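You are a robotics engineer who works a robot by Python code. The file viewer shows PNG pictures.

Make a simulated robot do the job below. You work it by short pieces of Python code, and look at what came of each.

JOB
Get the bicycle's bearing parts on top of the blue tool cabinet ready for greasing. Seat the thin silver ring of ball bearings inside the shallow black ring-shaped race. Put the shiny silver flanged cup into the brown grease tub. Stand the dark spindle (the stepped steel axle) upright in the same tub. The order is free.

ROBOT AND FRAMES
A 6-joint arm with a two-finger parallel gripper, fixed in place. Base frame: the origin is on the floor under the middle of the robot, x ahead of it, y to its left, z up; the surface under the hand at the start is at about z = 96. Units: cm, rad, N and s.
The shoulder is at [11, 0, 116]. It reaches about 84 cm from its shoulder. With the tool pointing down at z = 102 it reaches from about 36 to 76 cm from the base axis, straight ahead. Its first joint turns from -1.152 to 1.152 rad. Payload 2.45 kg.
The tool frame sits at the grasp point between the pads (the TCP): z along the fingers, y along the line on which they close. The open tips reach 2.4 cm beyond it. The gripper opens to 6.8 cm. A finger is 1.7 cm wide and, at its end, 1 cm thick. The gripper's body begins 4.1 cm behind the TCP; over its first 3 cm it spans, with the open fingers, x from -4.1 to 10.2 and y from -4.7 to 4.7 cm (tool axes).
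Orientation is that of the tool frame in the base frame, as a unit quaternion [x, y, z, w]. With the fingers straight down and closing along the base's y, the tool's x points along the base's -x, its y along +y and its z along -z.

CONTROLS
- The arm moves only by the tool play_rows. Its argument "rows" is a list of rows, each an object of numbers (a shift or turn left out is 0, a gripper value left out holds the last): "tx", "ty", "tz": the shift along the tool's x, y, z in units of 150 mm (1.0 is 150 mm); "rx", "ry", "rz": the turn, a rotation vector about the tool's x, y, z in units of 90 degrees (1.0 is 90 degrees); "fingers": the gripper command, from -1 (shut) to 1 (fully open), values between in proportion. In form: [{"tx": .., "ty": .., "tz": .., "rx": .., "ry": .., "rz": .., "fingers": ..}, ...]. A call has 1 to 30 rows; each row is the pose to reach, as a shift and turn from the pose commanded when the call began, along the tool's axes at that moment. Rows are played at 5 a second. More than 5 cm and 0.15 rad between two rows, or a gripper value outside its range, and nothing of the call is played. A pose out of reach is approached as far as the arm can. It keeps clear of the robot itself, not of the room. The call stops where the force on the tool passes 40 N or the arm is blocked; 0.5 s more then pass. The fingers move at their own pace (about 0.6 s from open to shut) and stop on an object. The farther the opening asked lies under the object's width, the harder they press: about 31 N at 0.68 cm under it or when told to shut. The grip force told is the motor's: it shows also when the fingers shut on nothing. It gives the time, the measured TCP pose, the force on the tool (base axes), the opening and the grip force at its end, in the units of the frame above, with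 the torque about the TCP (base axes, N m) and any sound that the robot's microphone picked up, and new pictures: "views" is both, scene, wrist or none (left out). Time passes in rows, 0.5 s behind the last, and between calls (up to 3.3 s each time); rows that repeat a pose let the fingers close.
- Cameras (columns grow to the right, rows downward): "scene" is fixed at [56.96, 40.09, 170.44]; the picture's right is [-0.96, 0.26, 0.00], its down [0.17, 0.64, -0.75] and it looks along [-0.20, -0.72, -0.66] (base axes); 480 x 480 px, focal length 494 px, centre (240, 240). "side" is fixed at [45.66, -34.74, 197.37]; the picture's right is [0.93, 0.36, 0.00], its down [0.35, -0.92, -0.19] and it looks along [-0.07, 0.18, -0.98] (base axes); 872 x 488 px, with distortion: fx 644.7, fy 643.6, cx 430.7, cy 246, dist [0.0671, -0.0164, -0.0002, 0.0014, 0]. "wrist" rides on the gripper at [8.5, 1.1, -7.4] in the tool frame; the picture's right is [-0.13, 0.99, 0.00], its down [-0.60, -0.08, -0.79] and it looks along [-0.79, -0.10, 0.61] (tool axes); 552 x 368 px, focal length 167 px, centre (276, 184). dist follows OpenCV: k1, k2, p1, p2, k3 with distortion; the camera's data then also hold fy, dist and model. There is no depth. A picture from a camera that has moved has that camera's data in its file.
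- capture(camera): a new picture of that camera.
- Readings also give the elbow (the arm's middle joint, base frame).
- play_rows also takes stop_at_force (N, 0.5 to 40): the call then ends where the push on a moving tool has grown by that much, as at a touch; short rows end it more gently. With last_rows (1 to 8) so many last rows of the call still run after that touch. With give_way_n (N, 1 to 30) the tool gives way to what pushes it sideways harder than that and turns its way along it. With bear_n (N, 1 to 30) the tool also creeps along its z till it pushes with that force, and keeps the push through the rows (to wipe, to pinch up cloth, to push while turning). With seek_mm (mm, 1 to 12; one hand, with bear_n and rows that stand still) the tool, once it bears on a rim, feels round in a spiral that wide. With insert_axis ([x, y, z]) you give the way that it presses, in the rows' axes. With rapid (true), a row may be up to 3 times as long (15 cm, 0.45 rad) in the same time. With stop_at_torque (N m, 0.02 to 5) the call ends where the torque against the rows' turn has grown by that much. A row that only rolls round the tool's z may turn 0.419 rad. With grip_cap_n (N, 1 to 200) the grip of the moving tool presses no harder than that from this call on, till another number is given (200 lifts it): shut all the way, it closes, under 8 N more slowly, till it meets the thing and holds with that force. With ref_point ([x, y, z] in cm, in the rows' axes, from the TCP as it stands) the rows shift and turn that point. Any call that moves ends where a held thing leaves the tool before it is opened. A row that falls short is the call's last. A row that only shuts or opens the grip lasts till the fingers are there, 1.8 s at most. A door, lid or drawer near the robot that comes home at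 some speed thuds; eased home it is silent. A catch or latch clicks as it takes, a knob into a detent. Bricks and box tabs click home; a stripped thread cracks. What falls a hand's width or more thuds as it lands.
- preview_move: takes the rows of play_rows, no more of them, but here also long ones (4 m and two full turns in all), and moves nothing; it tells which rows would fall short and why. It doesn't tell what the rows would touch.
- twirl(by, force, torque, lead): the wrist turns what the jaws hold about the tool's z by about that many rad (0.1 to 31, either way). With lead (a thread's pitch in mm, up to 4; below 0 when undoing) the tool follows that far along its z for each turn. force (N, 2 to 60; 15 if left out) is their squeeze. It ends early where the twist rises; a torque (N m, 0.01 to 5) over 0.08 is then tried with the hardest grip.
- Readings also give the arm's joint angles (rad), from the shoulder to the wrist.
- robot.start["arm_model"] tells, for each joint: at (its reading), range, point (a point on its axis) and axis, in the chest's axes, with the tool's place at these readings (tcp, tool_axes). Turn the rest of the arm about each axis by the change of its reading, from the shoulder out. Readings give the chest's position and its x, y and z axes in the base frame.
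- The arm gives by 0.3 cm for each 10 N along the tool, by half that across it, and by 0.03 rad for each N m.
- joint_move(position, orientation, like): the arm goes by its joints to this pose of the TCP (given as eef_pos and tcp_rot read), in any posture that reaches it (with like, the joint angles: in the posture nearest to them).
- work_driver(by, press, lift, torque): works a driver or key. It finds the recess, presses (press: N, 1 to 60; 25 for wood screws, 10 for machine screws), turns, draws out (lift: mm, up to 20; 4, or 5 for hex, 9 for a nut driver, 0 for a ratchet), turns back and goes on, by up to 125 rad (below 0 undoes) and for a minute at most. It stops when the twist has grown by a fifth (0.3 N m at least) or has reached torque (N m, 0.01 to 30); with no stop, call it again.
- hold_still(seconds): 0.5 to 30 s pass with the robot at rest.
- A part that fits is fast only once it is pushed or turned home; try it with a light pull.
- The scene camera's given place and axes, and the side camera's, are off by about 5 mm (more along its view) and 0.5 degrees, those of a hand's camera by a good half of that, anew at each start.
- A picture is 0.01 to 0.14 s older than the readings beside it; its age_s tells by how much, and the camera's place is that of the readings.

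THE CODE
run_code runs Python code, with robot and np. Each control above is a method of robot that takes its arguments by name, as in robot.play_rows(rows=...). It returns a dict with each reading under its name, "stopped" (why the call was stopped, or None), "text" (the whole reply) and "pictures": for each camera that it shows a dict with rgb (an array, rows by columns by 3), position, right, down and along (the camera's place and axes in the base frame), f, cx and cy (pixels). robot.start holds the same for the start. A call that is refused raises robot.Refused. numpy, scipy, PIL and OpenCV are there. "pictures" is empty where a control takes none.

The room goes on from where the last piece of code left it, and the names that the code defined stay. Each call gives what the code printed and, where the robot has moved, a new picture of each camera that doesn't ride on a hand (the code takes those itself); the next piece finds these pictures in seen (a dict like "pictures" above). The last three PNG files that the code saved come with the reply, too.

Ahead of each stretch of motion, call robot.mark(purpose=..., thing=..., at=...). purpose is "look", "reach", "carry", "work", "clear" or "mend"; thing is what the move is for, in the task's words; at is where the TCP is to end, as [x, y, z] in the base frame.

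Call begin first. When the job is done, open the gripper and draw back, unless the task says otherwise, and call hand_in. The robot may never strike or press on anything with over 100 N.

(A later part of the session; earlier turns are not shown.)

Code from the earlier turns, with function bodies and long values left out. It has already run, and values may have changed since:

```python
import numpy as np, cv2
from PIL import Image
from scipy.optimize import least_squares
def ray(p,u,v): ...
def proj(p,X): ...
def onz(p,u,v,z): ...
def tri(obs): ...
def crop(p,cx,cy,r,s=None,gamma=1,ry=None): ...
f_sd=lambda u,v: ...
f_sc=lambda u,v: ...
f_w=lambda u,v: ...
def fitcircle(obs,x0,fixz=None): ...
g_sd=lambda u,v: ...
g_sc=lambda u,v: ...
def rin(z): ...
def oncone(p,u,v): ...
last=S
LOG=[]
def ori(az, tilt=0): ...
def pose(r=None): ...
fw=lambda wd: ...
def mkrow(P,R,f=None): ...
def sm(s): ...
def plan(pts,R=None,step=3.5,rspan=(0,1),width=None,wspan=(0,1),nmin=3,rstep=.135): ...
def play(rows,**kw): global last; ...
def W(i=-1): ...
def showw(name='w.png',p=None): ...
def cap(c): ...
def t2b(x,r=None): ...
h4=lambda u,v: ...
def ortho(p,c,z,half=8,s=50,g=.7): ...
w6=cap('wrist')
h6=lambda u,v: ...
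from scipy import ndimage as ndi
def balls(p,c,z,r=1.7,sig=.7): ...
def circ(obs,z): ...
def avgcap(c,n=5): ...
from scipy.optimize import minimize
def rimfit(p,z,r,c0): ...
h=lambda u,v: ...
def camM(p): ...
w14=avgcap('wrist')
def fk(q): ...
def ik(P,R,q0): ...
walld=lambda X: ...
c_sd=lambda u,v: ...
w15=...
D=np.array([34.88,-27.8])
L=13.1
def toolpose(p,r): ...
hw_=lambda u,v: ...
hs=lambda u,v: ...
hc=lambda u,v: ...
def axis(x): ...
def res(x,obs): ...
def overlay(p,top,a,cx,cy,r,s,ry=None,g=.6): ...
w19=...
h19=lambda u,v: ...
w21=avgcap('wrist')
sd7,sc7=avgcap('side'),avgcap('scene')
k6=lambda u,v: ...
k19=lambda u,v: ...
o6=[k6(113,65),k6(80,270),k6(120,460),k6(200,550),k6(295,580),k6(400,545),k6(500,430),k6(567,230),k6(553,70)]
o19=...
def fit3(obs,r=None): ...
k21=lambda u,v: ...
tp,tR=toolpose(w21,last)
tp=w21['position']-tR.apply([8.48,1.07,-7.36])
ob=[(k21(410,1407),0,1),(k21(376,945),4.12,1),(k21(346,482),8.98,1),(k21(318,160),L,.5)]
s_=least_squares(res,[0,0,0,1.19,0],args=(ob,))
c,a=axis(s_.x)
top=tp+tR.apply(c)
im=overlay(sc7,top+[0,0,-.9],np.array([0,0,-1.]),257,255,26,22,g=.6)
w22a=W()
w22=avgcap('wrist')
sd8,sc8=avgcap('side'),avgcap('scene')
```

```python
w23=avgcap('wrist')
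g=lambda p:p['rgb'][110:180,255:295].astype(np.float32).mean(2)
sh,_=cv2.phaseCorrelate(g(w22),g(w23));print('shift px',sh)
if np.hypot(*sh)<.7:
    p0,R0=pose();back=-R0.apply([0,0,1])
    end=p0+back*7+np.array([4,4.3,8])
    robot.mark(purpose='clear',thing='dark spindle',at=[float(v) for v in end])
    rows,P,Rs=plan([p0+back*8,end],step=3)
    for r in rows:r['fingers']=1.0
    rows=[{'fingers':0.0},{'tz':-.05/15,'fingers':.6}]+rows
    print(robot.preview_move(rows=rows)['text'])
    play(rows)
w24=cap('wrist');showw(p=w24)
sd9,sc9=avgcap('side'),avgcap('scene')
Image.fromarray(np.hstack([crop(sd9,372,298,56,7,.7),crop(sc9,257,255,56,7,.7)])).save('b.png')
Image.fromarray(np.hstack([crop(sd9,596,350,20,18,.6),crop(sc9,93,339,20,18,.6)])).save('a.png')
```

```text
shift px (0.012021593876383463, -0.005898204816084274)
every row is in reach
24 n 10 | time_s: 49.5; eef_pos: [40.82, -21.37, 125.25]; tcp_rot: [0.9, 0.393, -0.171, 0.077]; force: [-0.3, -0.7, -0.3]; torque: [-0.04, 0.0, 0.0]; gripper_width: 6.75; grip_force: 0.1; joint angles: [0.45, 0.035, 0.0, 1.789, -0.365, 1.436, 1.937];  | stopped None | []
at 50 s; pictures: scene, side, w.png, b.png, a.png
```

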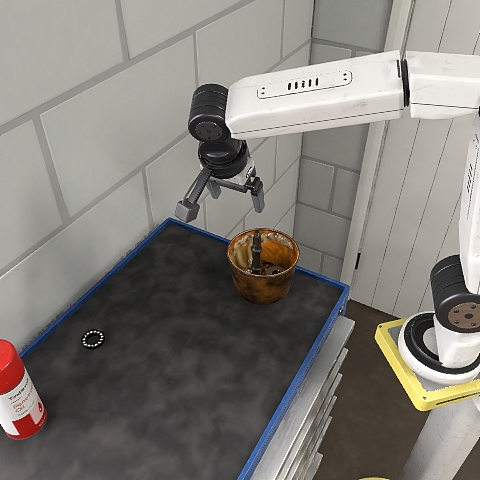

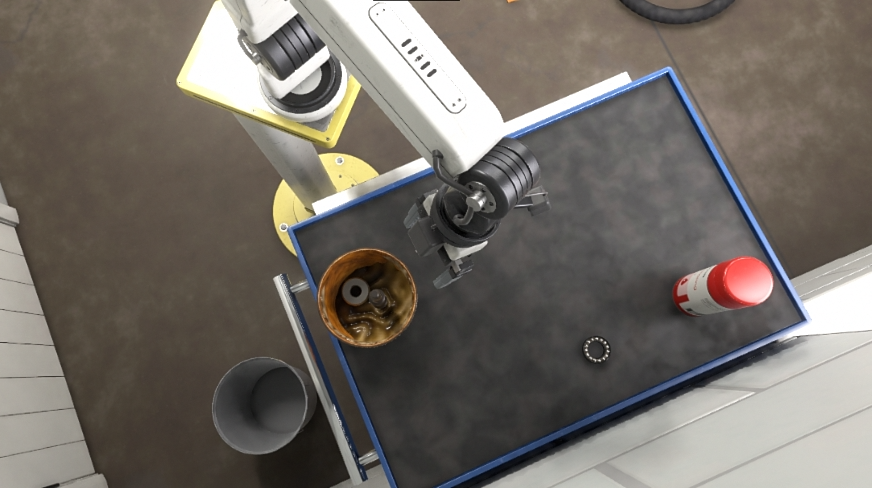

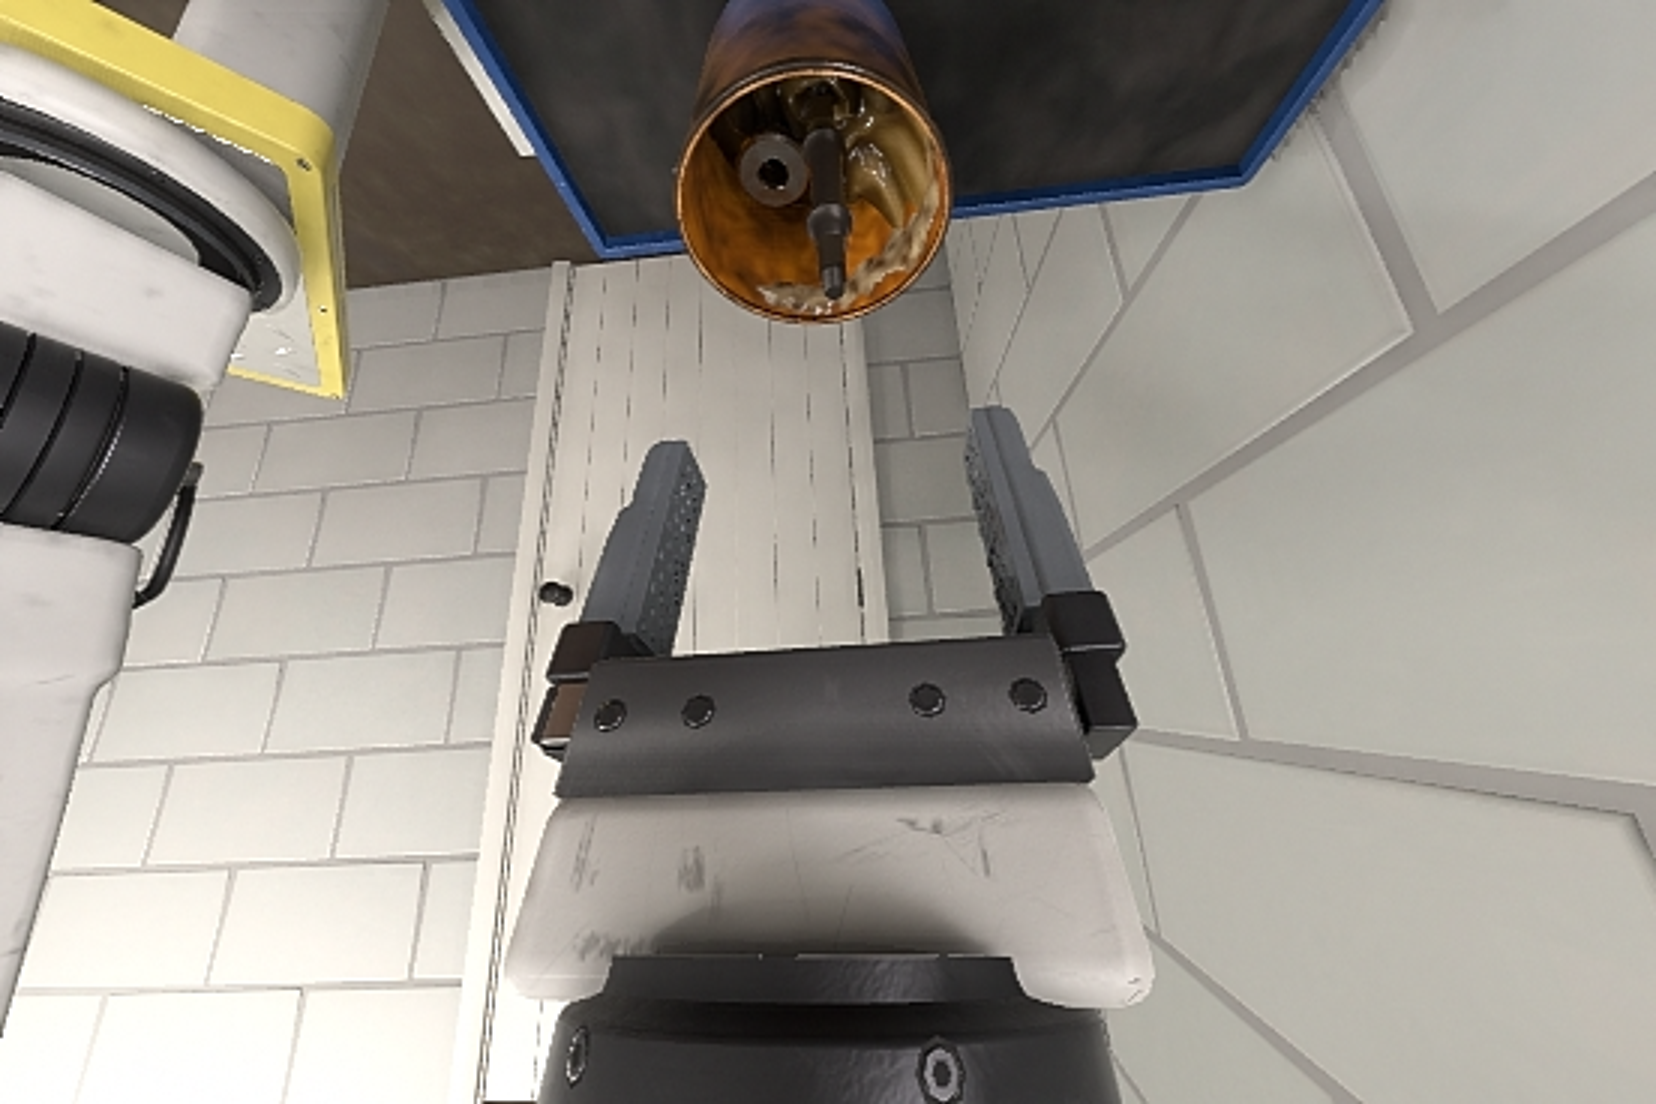

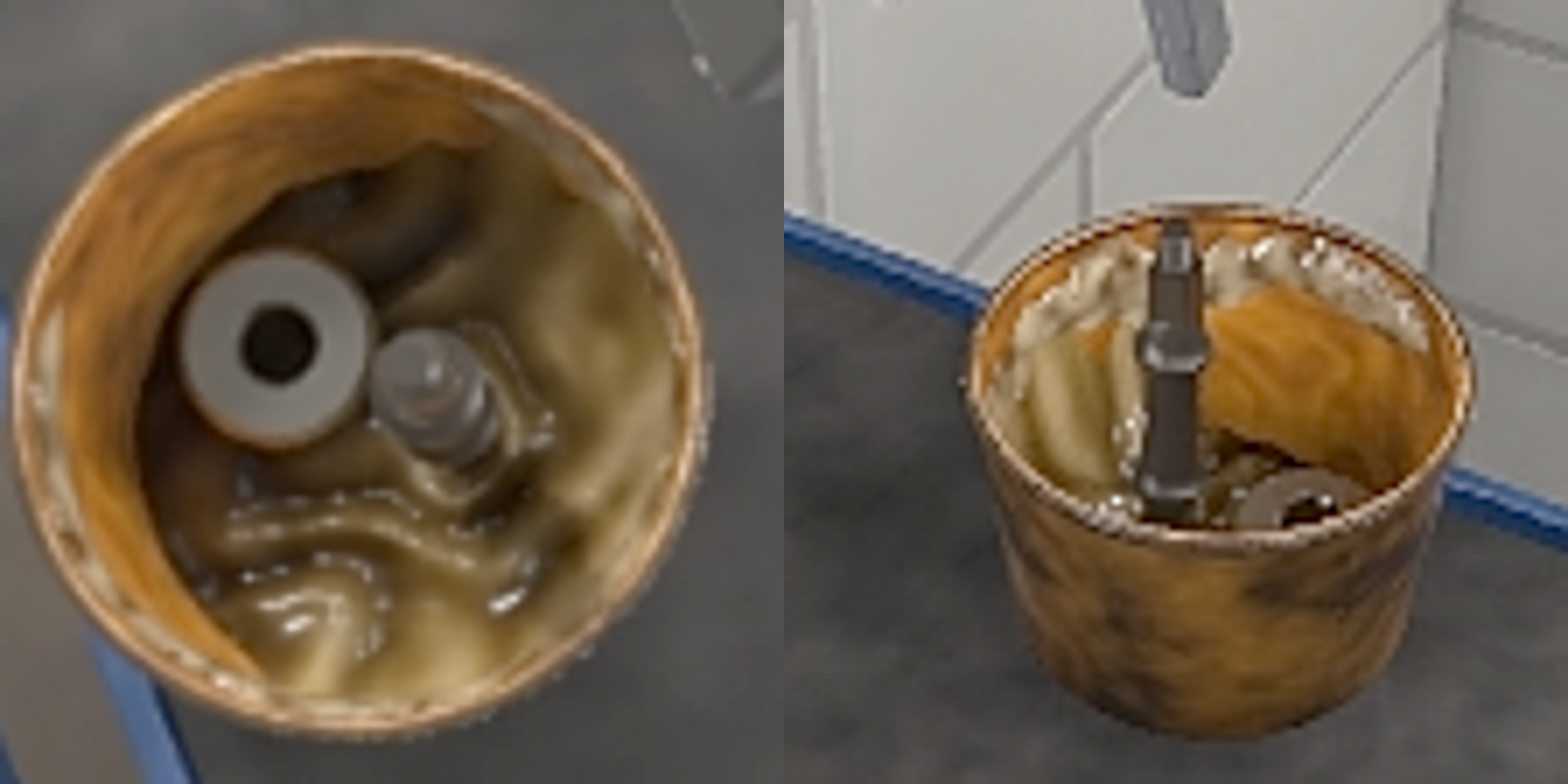

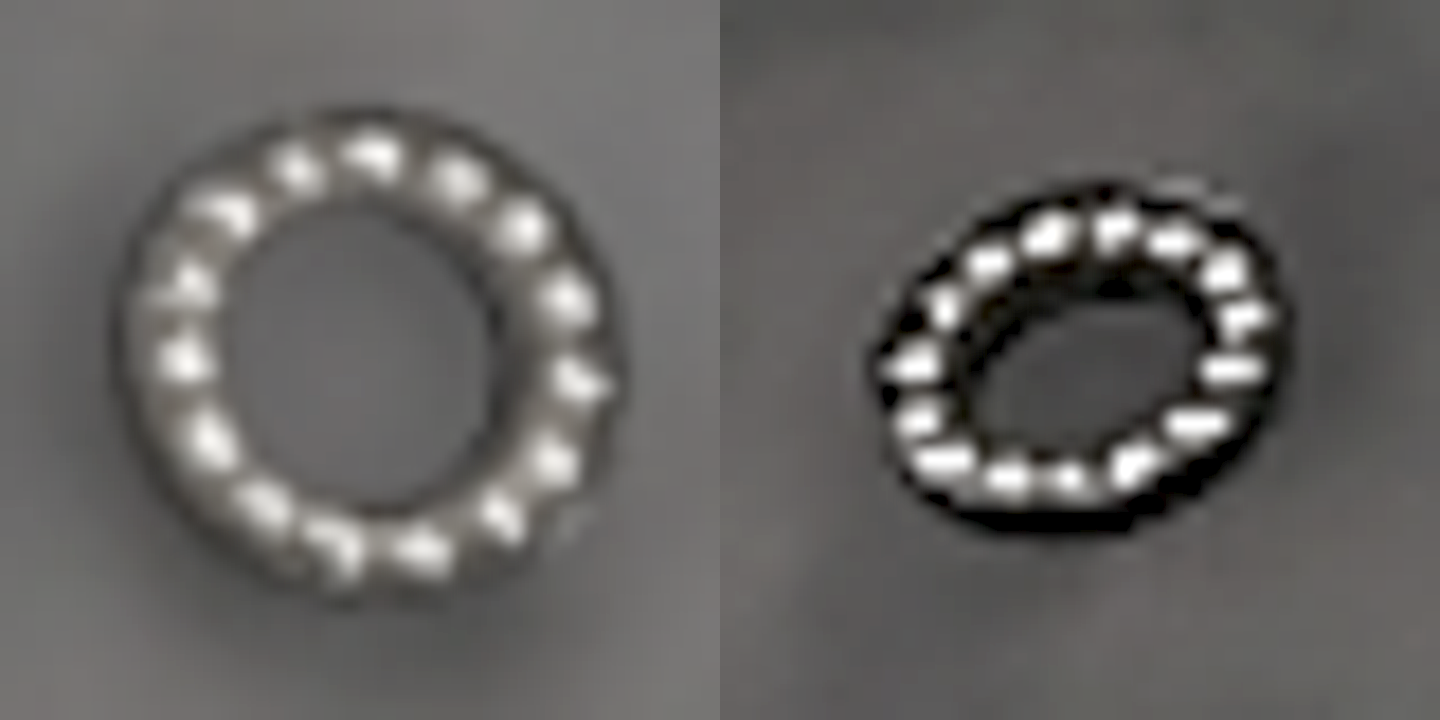

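```python
w25=avgcap('wrist');sd10=avgcap('side')
g=lambda p:p['rgb'][62:102,262:292].astype(np.float32).mean(2)
print('drift px',cv2.phaseCorrelate(g(w24),g(w25))[0])
T,e=tri([(w25,834/3,294/3),(sd9,316+403/7,242+362/7)]);print('top',T,e,'lean deg',np.degrees(np.arctan2(np.linalg.norm(T[:2]-D),13.1)))
gs=[(p,ndi.gaussian_filter(p['rgb'].astype(float).mean(2),s)) for p,s in((w14,1.2),(w15,.9))]
for p,gi in gs:
    b0=balls(p,[68.15,-22.2],96.8,r=1.63)
    def f(x):
        th=x[3]+np.arange(15)*2*np.pi/15;dx,dy=1.62*np.cos(th),1.62*np.sin(th)
        q=proj(p,np.stack([x[0]+dx,x[1]+dy,x[2]+x[4]*dx+x[5]*dy],1))-.5
        return -ndi.map_coordinates(gi,[q[:,1],q[:,0]],order=3).mean()
    s=minimize(f,[b0[0][0],b0[0][1],96.8,np.radians(b0[1]),0,0],method='BFGS');print('ring',s.x[:3],'tilt deg',np.degrees(s.x[4:]),-s.fun)
Image.fromarray(np.hstack([crop(w15,413,231,32,12,.6),crop(w25,272,64,48,8,.7)])).save('a.png')
```

```text
drift px (-0.004264346047023082, 0.00020151296370229943)
top [ 34.778 -27.858 110.586] [0.07, 0.07] lean deg 0.5135878146639007
ring [ 68.205 -22.117  96.602] tilt deg [-0.136 -0.395] 131.34329374410774
ring [ 67.893 -22.047  96.793] tilt deg [0.207 0.546] 184.54199256745875
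at 50 s; pictures: a.png
```

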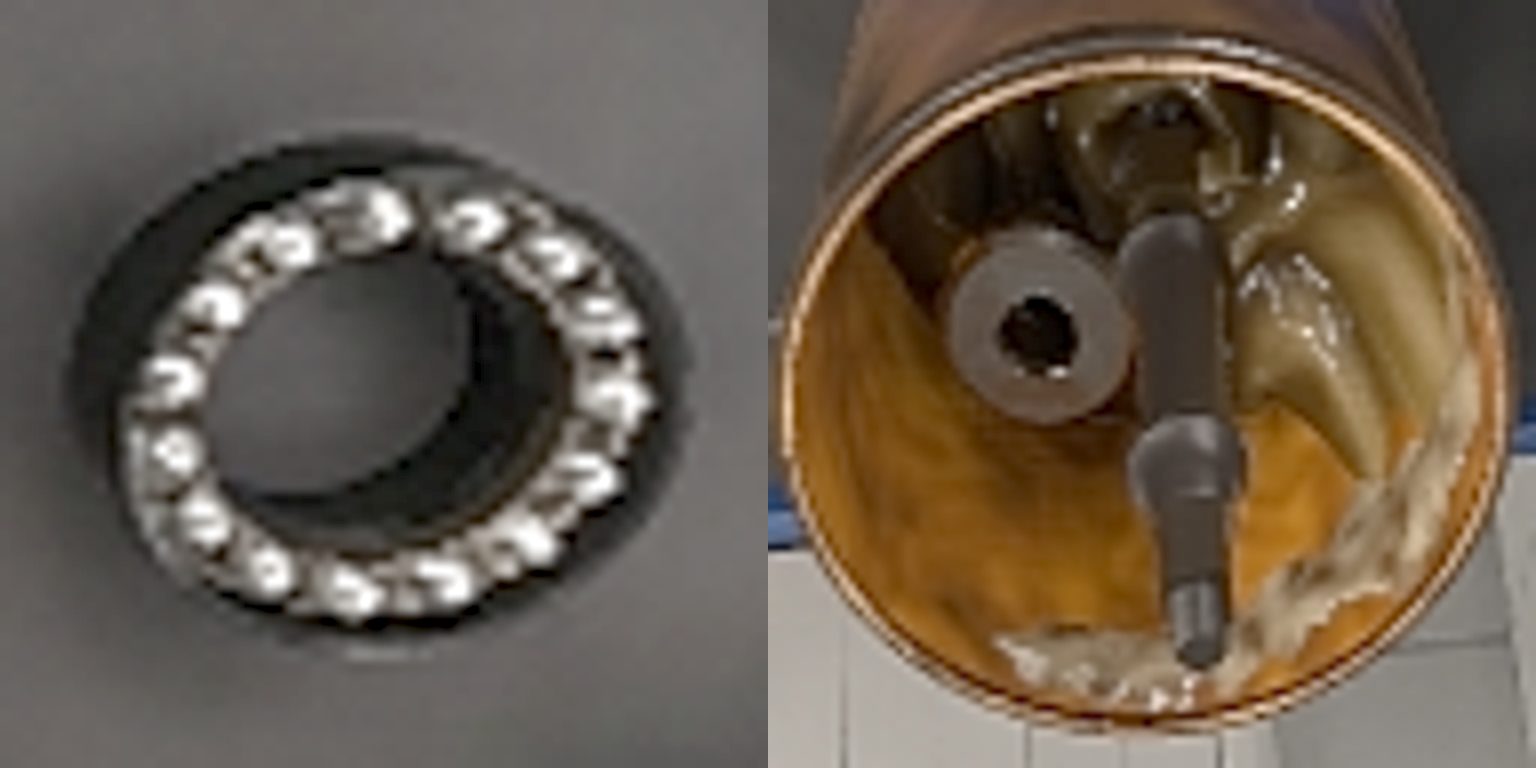

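Request:
hand_in()

```text
Handed in.
```

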